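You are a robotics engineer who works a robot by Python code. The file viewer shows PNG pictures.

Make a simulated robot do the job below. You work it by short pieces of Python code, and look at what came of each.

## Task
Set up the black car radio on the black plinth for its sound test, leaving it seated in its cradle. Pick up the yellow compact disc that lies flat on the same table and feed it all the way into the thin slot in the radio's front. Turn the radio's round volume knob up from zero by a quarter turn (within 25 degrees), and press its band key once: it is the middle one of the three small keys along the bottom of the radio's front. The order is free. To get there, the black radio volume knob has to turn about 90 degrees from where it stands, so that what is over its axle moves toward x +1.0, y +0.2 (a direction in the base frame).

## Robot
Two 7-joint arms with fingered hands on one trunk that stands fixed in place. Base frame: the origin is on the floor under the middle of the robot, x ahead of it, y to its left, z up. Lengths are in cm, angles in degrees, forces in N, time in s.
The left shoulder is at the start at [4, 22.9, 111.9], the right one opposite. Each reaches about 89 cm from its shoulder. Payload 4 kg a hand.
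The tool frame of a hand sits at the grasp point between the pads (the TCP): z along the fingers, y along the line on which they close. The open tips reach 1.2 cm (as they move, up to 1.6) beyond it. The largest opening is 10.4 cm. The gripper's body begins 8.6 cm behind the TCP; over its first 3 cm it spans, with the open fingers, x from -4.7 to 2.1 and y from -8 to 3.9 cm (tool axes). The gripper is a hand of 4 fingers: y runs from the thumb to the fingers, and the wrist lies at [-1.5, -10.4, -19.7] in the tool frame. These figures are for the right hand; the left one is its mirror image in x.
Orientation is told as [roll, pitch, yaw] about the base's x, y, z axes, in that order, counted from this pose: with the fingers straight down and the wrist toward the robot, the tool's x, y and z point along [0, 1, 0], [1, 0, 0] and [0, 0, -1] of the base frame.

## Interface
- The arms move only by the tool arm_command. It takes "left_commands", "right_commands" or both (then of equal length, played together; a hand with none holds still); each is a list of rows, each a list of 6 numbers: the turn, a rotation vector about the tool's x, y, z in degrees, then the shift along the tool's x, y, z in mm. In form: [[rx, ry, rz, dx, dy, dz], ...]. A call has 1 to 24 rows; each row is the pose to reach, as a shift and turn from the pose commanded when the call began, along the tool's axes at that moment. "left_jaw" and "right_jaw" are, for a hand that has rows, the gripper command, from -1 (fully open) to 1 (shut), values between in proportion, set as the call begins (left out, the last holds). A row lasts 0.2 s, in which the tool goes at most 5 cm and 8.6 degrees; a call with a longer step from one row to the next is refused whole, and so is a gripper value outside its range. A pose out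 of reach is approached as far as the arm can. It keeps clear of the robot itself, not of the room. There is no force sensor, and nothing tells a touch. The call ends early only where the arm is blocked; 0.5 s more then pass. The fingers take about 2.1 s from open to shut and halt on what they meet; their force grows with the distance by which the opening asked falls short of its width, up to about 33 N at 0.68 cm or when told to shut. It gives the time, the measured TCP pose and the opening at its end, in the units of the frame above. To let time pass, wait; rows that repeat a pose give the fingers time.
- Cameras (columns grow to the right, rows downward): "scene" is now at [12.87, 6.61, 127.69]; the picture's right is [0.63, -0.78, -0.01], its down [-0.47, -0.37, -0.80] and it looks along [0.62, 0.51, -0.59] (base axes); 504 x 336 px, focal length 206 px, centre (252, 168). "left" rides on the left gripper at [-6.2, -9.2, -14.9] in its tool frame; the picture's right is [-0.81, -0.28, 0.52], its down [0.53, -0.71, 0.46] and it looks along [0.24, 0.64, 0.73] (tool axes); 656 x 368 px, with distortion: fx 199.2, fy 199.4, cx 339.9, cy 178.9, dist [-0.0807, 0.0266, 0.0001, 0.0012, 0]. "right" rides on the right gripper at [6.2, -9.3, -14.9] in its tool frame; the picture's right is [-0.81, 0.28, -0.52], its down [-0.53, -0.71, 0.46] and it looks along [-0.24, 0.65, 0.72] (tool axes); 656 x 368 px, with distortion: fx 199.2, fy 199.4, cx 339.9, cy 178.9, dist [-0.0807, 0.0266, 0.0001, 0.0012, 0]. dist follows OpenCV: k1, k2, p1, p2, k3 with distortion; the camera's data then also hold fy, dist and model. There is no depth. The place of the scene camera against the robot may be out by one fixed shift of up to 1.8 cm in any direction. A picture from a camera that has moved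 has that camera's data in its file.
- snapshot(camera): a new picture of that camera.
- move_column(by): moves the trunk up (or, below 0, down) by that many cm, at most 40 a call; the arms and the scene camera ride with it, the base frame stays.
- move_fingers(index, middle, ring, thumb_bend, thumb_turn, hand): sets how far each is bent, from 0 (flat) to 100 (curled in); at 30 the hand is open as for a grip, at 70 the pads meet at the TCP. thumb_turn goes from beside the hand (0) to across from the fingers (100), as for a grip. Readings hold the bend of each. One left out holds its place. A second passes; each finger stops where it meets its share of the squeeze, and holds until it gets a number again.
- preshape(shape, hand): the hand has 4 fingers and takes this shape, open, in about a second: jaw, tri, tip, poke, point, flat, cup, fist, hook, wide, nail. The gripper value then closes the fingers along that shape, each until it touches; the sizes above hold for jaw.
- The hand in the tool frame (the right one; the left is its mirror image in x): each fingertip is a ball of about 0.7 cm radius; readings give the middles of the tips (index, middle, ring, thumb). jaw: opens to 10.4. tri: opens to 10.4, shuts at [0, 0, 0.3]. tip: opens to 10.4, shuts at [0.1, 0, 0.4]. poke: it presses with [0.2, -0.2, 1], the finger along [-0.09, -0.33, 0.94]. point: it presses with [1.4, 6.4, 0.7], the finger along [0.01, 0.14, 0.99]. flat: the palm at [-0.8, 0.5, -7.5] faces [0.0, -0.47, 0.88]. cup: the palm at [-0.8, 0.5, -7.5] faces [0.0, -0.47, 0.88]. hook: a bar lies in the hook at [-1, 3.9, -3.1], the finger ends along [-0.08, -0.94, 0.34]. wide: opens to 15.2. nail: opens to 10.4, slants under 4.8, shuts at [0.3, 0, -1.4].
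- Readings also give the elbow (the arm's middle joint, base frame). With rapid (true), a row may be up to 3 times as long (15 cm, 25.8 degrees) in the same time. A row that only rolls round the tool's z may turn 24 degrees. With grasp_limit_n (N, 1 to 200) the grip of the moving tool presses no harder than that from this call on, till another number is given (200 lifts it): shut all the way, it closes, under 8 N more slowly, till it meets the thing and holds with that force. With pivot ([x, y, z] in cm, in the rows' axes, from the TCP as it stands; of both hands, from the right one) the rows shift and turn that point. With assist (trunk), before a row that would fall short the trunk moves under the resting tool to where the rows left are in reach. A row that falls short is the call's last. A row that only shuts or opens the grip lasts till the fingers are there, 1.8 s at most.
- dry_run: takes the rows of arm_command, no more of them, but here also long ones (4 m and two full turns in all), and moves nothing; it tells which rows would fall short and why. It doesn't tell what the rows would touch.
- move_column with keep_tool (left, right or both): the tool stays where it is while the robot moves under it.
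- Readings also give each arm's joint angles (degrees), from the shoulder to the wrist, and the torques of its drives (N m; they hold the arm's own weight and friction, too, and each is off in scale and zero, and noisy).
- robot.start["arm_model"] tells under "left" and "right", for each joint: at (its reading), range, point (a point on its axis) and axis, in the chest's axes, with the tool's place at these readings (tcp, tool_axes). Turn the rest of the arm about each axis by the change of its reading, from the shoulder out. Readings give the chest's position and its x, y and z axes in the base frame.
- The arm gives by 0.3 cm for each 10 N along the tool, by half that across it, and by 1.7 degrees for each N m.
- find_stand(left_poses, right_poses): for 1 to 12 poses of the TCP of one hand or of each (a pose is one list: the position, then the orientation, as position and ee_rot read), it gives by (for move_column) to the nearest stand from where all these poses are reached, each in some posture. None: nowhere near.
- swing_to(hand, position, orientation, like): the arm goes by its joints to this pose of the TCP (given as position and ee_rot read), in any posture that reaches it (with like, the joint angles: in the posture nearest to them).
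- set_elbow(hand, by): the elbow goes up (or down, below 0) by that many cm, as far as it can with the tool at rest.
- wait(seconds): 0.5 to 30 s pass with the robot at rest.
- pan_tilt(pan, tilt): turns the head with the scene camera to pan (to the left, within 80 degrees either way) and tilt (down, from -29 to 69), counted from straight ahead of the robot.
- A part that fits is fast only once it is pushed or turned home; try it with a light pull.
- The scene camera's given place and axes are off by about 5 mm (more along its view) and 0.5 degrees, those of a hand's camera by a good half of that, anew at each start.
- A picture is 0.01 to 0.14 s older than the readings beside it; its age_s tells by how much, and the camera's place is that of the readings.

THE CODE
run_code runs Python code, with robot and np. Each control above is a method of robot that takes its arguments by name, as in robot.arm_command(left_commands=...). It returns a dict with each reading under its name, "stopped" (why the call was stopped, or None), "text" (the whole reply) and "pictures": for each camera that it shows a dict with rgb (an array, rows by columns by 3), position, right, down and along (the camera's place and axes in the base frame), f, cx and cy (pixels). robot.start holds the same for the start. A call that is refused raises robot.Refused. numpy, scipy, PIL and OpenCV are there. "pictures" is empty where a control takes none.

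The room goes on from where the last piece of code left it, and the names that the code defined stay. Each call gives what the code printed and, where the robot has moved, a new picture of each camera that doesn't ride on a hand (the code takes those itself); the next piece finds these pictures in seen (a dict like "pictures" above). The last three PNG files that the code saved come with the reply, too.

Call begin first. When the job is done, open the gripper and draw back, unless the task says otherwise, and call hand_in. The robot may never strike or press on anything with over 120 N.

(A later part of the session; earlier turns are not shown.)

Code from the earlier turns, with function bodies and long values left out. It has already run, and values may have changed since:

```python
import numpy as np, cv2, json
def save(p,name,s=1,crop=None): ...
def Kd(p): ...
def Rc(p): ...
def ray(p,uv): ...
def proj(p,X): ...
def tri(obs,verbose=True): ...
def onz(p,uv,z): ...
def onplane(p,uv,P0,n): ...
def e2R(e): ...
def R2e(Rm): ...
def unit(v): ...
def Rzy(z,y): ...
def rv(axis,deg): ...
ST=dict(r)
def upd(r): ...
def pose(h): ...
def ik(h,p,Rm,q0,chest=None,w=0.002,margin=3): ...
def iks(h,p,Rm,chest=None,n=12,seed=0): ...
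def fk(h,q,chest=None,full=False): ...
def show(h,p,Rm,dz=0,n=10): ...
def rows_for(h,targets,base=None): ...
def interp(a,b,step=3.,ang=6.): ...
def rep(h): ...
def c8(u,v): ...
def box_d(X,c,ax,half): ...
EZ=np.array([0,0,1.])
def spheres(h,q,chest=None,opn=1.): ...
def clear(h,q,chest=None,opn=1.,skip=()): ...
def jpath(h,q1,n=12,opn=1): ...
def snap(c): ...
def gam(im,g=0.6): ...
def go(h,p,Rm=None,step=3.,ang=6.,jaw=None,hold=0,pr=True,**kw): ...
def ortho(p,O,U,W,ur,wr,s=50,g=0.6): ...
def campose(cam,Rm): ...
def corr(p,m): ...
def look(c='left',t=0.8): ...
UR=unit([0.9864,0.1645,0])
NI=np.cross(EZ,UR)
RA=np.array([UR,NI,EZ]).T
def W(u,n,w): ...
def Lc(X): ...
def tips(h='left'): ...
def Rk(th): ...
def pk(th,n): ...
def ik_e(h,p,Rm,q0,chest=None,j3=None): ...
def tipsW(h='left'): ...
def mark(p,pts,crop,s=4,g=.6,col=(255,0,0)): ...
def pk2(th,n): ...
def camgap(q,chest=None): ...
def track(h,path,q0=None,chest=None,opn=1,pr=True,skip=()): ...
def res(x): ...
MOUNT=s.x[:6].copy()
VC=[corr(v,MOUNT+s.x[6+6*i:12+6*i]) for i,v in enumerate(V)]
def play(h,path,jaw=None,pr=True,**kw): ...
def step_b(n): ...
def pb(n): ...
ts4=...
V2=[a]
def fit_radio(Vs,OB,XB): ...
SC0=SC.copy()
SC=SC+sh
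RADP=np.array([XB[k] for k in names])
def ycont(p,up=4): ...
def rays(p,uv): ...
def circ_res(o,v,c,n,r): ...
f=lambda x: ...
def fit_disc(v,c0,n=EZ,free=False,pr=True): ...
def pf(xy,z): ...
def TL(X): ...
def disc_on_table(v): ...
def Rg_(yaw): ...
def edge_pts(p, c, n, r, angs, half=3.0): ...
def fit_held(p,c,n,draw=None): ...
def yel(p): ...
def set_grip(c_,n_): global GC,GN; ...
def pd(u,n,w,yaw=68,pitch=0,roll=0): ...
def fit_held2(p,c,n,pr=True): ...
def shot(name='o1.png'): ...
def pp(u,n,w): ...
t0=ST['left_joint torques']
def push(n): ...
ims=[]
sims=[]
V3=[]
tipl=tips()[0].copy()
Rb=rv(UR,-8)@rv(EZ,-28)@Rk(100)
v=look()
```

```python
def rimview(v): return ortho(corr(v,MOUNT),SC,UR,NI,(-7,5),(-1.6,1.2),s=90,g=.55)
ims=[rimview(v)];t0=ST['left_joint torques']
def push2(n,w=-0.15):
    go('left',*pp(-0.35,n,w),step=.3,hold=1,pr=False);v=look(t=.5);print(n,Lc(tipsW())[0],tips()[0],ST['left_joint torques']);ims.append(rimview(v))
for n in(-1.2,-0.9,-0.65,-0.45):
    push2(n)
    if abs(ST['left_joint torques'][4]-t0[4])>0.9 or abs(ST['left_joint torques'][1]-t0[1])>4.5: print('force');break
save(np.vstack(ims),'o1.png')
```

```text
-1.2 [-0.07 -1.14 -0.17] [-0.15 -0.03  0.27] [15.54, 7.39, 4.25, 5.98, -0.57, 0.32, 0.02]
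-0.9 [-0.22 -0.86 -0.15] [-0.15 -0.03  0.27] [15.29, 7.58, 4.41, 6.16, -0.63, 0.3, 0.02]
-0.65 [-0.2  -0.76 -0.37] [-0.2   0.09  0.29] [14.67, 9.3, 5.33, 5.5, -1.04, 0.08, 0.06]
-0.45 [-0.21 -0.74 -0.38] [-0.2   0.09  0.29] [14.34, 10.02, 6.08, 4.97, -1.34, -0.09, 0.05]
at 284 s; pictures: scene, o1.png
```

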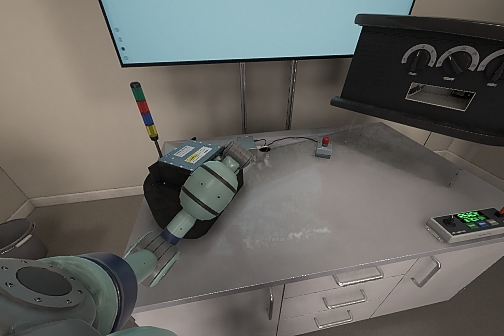

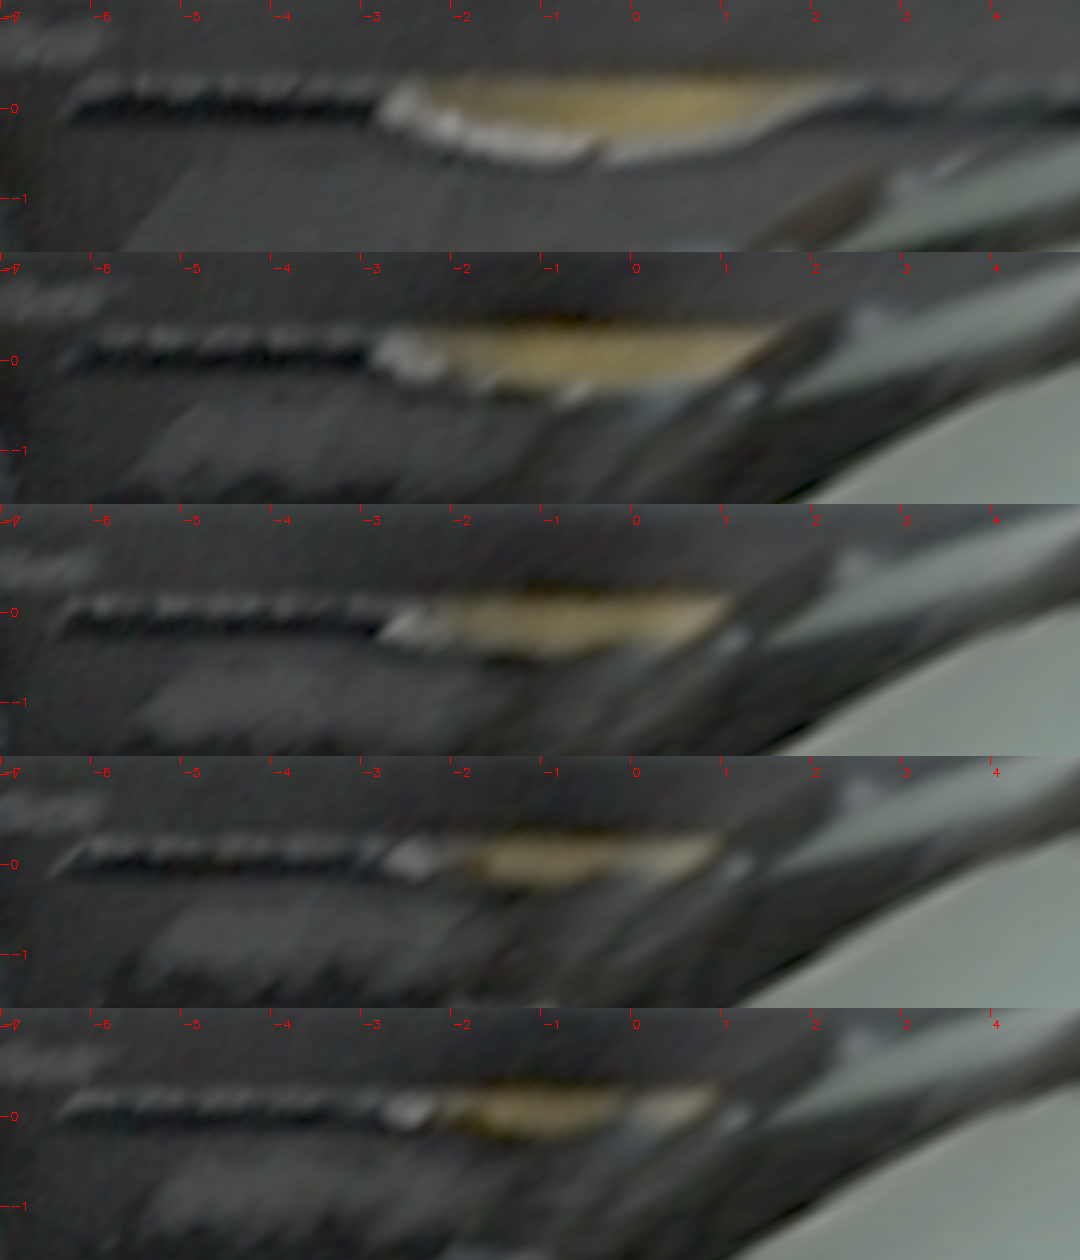

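```python
ims=ims[:1]+ims[-1:]
v=look(t=4);ims.append(rimview(v));print(Lc(tipsW())[0],ST['left_joint torques'])
go('left',*pp(-0.1,-2.5,-0.12),step=.5,pr=False);v=look();ims.append(rimview(v))
v=look(t=3);ims.append(rimview(v))
save(np.vstack(ims),'o1.png')
```

```text
[-0.22 -0.77 -0.42] [14.89, 10.79, 6.48, 5.01, -1.65, 0.22, -0.01]
at 293 s; pictures: scene, o1.png
```

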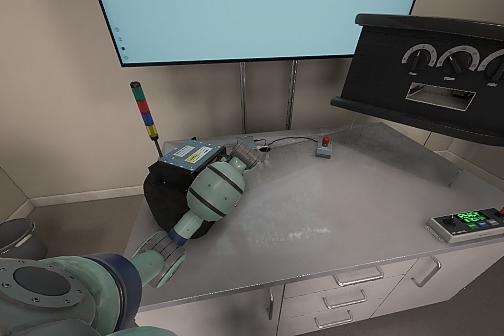

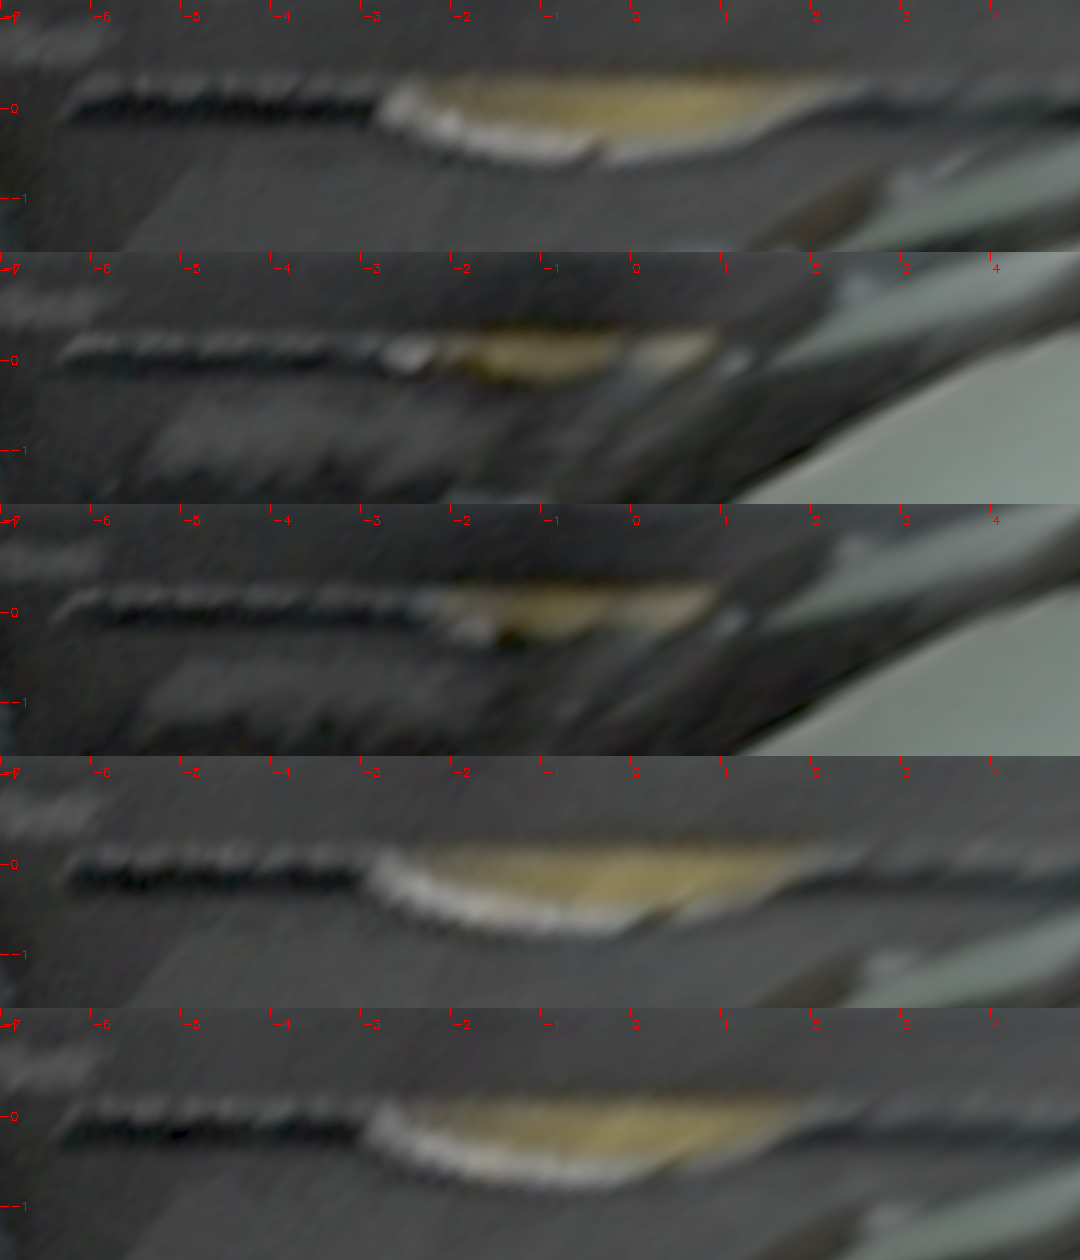

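```python
def Jt(q):
    q=np.array(q,float);J=[]
    for i in range(7):
        dq=np.zeros(7);dq[i]=.1;a=fk('left',q+dq);b=fk('left',q-dq)
        J.append(((a[0]+a[1]@tipl)-(b[0]+b[1]@tipl))/100/np.radians(.2))
    return np.array(J)
SIG=np.array([.3,.3,.15,.15,.04,.04,.03])
def force(t0):
    J=Jt(ST['left_joint angles']);return np.linalg.lstsq(J/SIG[:,None],(np.array(ST['left_joint torques'])-t0)/SIG,rcond=None)[0]@RA
def probe(u,w,ns,fmax=8,pics=False):
    go('left',*pp(u,-2.2,w),step=1,pr=False);go('left',*pp(u,-1.5,w),step=.3,hold=1,pr=False);upd(robot.wait(seconds=.5));t0=np.array(ST['left_joint torques'])
    for n in ns:
        go('left',*pp(u,n,w),step=.3,hold=1,pr=False);v=look(t=.5);F=force(t0)
        p,Rm=fk('left',ST['left_joint angles']);print(n,'read',Lc(tipsW())[0],'fk',Lc(p+Rm@tips()[0]),'F',F)
        if pics: ims.append(rimview(v))
        if abs(F[1])>fmax: break
    go('left',*pp(u,-2.2,w),step=.5,pr=False)
print('bare');probe(3.7,-0.05,[-1.1,-0.95,-0.8,-0.65,-0.5,-0.35])
ims=[]
print('rim');probe(-0.35,-0.0,[-1.25,-1.1,-0.95,-0.8,-0.65,-0.5,-0.35],pics=True)
save(np.vstack(ims[-5:]),'o1.png')
```

```text
bare
-1.1 read [ 3.86 -0.97 -0.25] fk [ 3.85 -0.99 -0.21] F [ 0.04 -0.04 -0.06]
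-0.95 read [ 3.77 -0.8  -0.36] fk [ 3.84 -0.75 -0.25] F [ 0.08  0.32 -0.23]
-0.8 read [ 3.86 -0.54 -0.3 ] fk [ 3.98 -0.65 -0.21] F [-0.01  0.92 -0.1 ]
-0.65 read [ 3.75 -0.62 -0.11] fk [ 3.93 -0.66 -0.12] F [-0.13  3.42  0.14]
-0.5 read [ 3.79 -0.6  -0.01] fk [ 3.75 -0.58 -0.15] F [-0.45  5.92  0.52]
-0.35 read [ 3.64 -0.62 -0.14] fk [ 3.95 -0.78 -0.17] F [ 0.56  7.62 -0.97]
rim
-1.25 read [-0.12 -1.    0.09] fk [ 0.03 -1.15  0.08] F [ 0.4   0.1  -0.14]
-1.1 read [-0.29 -0.94  0.05] fk [-0.01 -1.01  0.11] F [ 0.22 -0.19 -0.18]
-0.95 read [-0.16 -0.84 -0.22] fk [-0.03 -0.93 -0.25] F [ 0.7   0.9  -0.58]
-0.8 read [-0.2  -0.77 -0.2 ] fk [-0.07 -0.73 -0.19] F [0.34 1.2  0.24]
-0.65 read [-0.28 -0.69 -0.33] fk [-0.07 -0.85 -0.44] F [ 0.59  2.92 -0.6 ]
-0.5 read [-0.28 -0.72 -0.09] fk [-0.11 -0.79 -0.13] F [0.08 5.46 1.  ]
-0.35 read [-0.22 -0.71 -0.23] fk [-0.18 -0.66 -0.17] F [ 1.55  9.01 -0.01]
at 318 s; pictures: scene, o1.png
```

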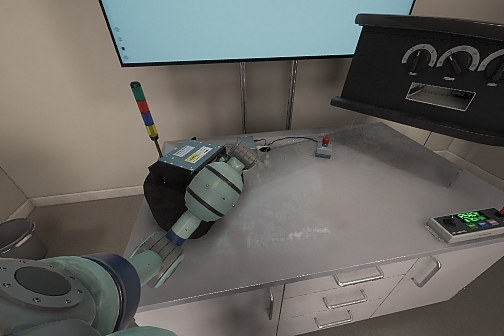

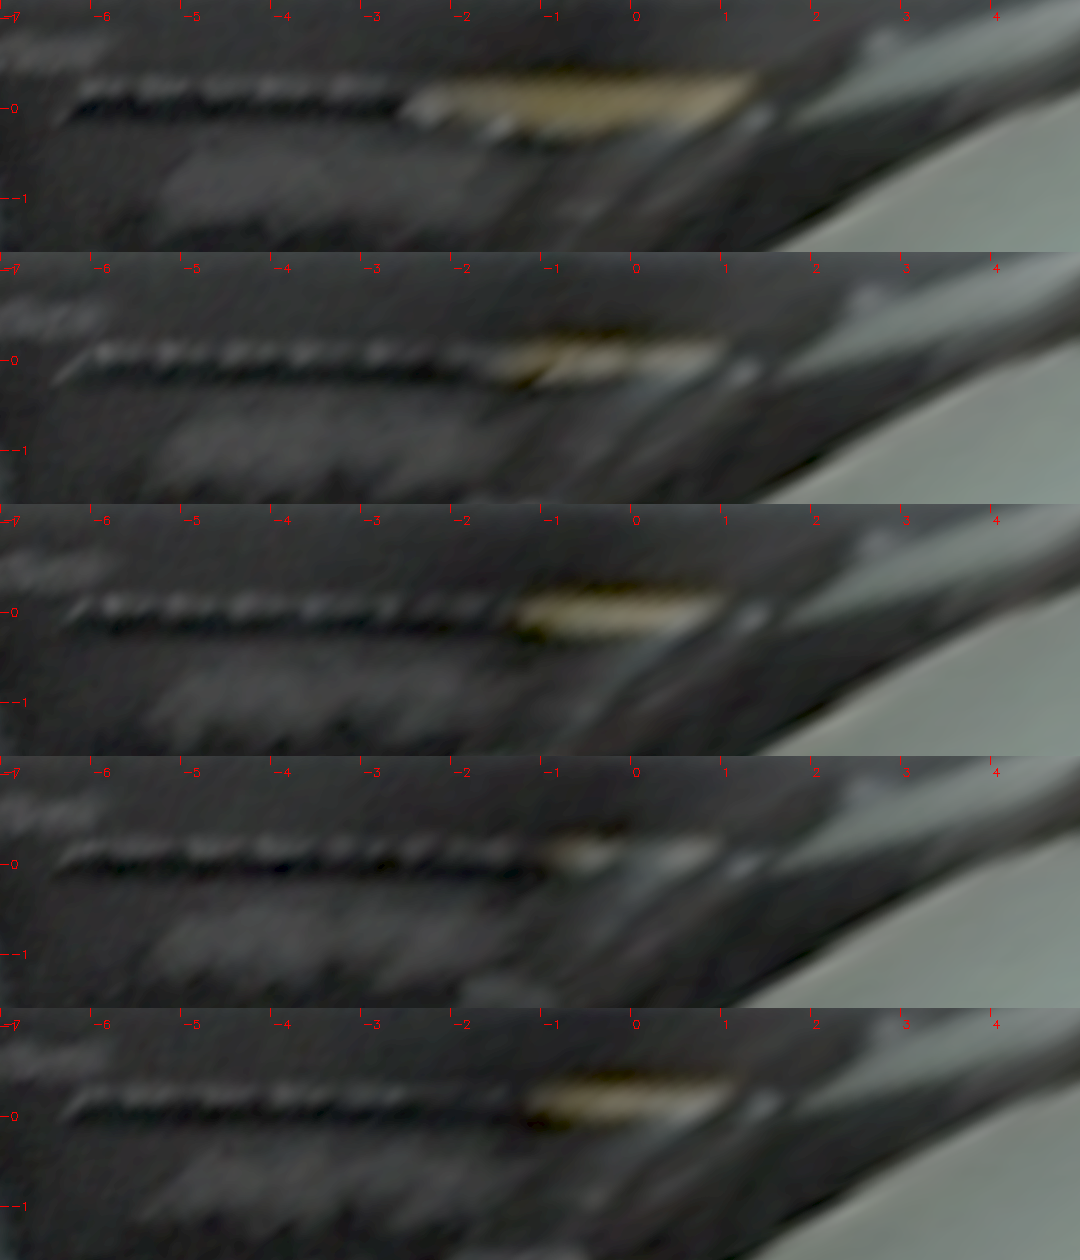

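```python
v=look();ims=[rimview(v)]
v=look(t=4);ims.append(rimview(v))
save(np.vstack(ims),'o1.png')
```

```text
at 322 s; pictures: scene, o1.png
```

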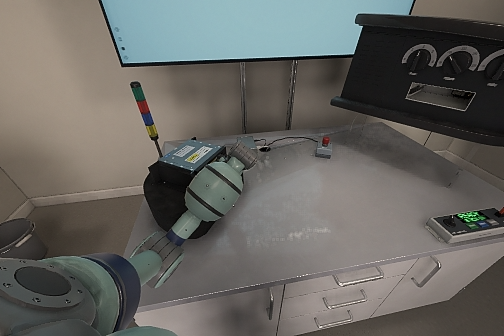

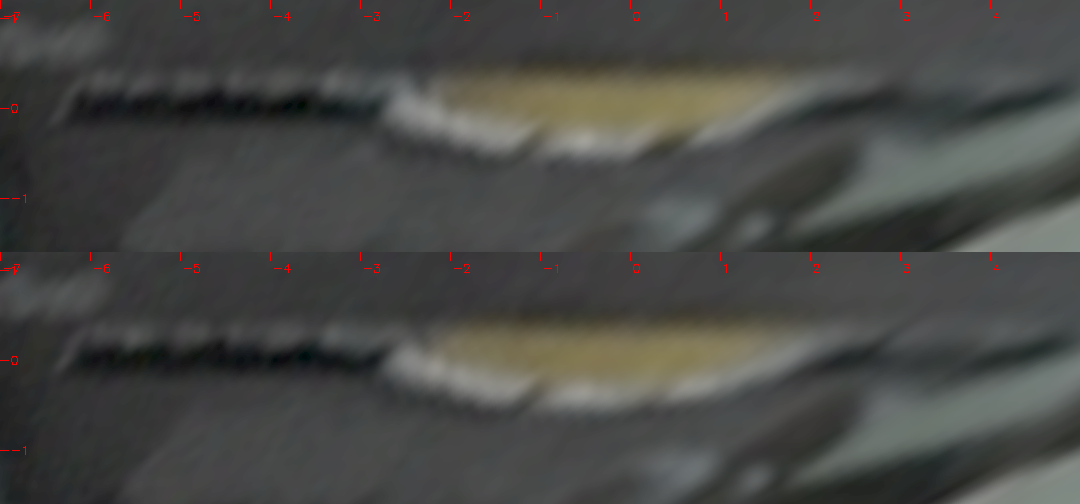

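```python
go('left',*pp(0,-8,1),step=1.5,pr=False)
go('left',W(2,-12,6),rv(EZ,-22)@Rk(150),pr=False)
V4=[]
for t in ts4[:2]:
    go('left',*t,pr=False);V4.append(look())
def knob_angle(v,S_):
    im=ortho(v,S_-1.22*NI,UR,EZ,(-8.4,-5.4),(-3.2,-0.2),s=100,g=1).astype(float).mean(-1)
    yy,xx=np.mgrid[:im.shape[0],:im.shape[1]];best=None
    a=np.radians(np.arange(0,360,3))
    for cx in range(125,176,2):
        for cy in range(125,181,2):
            sc=im[(cy-78*np.sin(a)).astype(int),(cx+78*np.cos(a)).astype(int)].mean()
            if best is None or sc>best[0]: best=(sc,cx,cy)
    _,cx,cy=best;a=np.radians(np.arange(360));r_=np.arange(25,60)
    prof=np.array([im[(cy-r_*np.sin(t)).round().astype(int),(cx+r_*np.cos(t)).round().astype(int)].mean() for t in a])
    w=np.clip(prof-(prof.max()+np.median(prof))/2,0,None)
    return round(np.degrees(np.arctan2((w*np.sin(a)).sum(),(w*np.cos(a)).sum()))%360,1),(round(-8.4+cx/100,2),round(-.2-cy/100,2))
print('before',[knob_angle(VC[i],SC0) for i in(2,3,4)])
print('now',[knob_angle(corr(v,MOUNT),SC) for v in V4])
save(np.vstack([ortho(corr(v,MOUNT),SC,UR,EZ,(-12,12),(-6,2)) for v in [V2[2]]+V4]),'o1.png')
go('left',W(2,-16,10),rv(EZ,-25)@Rk(160),pr=False)
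go('left',[60,20,105],e2R([0,-25,0]))
r=upd(robot.preshape(shape='jaw',hand='left'))
go('left',[58,15,106],jaw=-1,hold=5,grasp_limit_n=200)
sc=look('scene');save(sc,'s.png',3)
```

```text
before [(np.float64(217.6), (-6.91, -1.75)), (np.float64(220.3), (-6.93, -1.73)), (np.float64(221.6), (-6.91, -1.71))]
now [(np.float64(132.3), (-6.87, -1.79)), (np.float64(130.5), (-6.93, -1.79))]
err(u,n,w) [ 0.2   0.12 -0.04] [ 0.27 -0.3   0.23]
left [60.18, 20.15, 104.96] [0.3, -25.3, 0.1] w 0.01 q [33.9, 13.2, -11.3, 123.3, 5.5, -92.2, 16.5] elb [25.26, 30.14, 92.56] stop None
err(u,n,w) [ 0.27  0.04 -0.05] [ 0.09 -0.3   0.14]
left [58.26, 15.08, 105.95] [0.1, -25.3, 0.1] w 9.78 q [36.6, 11.7, -20.0, 126.3, 0.8, -97.7, 23.1] elb [26.61, 29.04, 93.33] stop None
at 341 s; pictures: scene, o1.png, s.png
```

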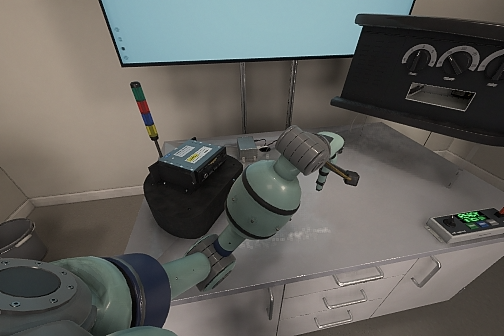

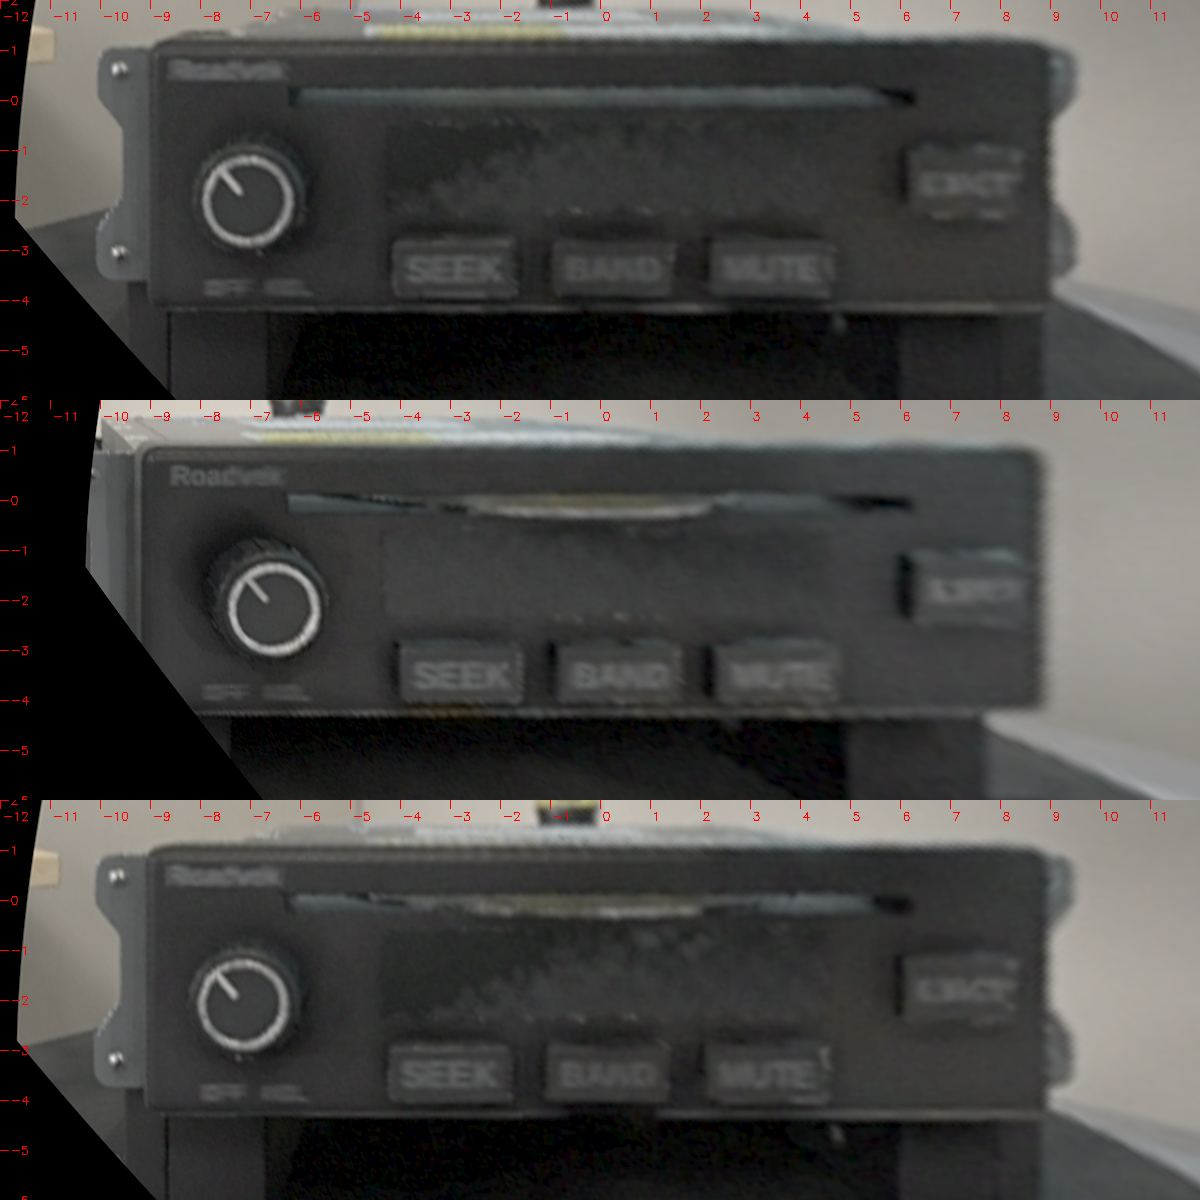

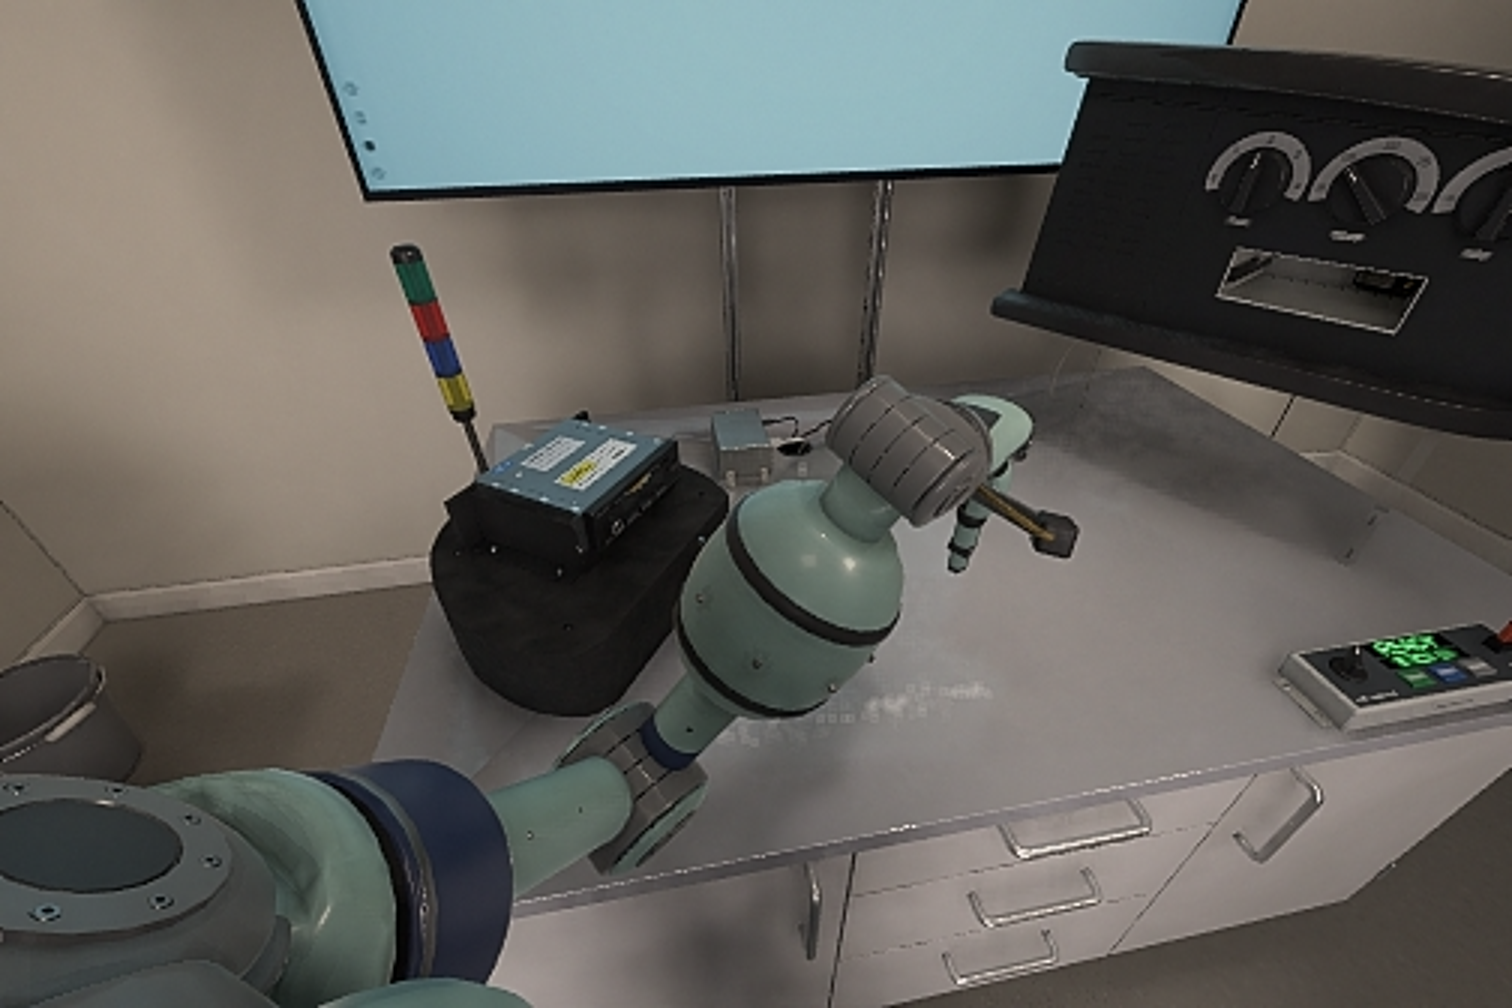

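Request:
hand_in()

```text
Handed in.
```

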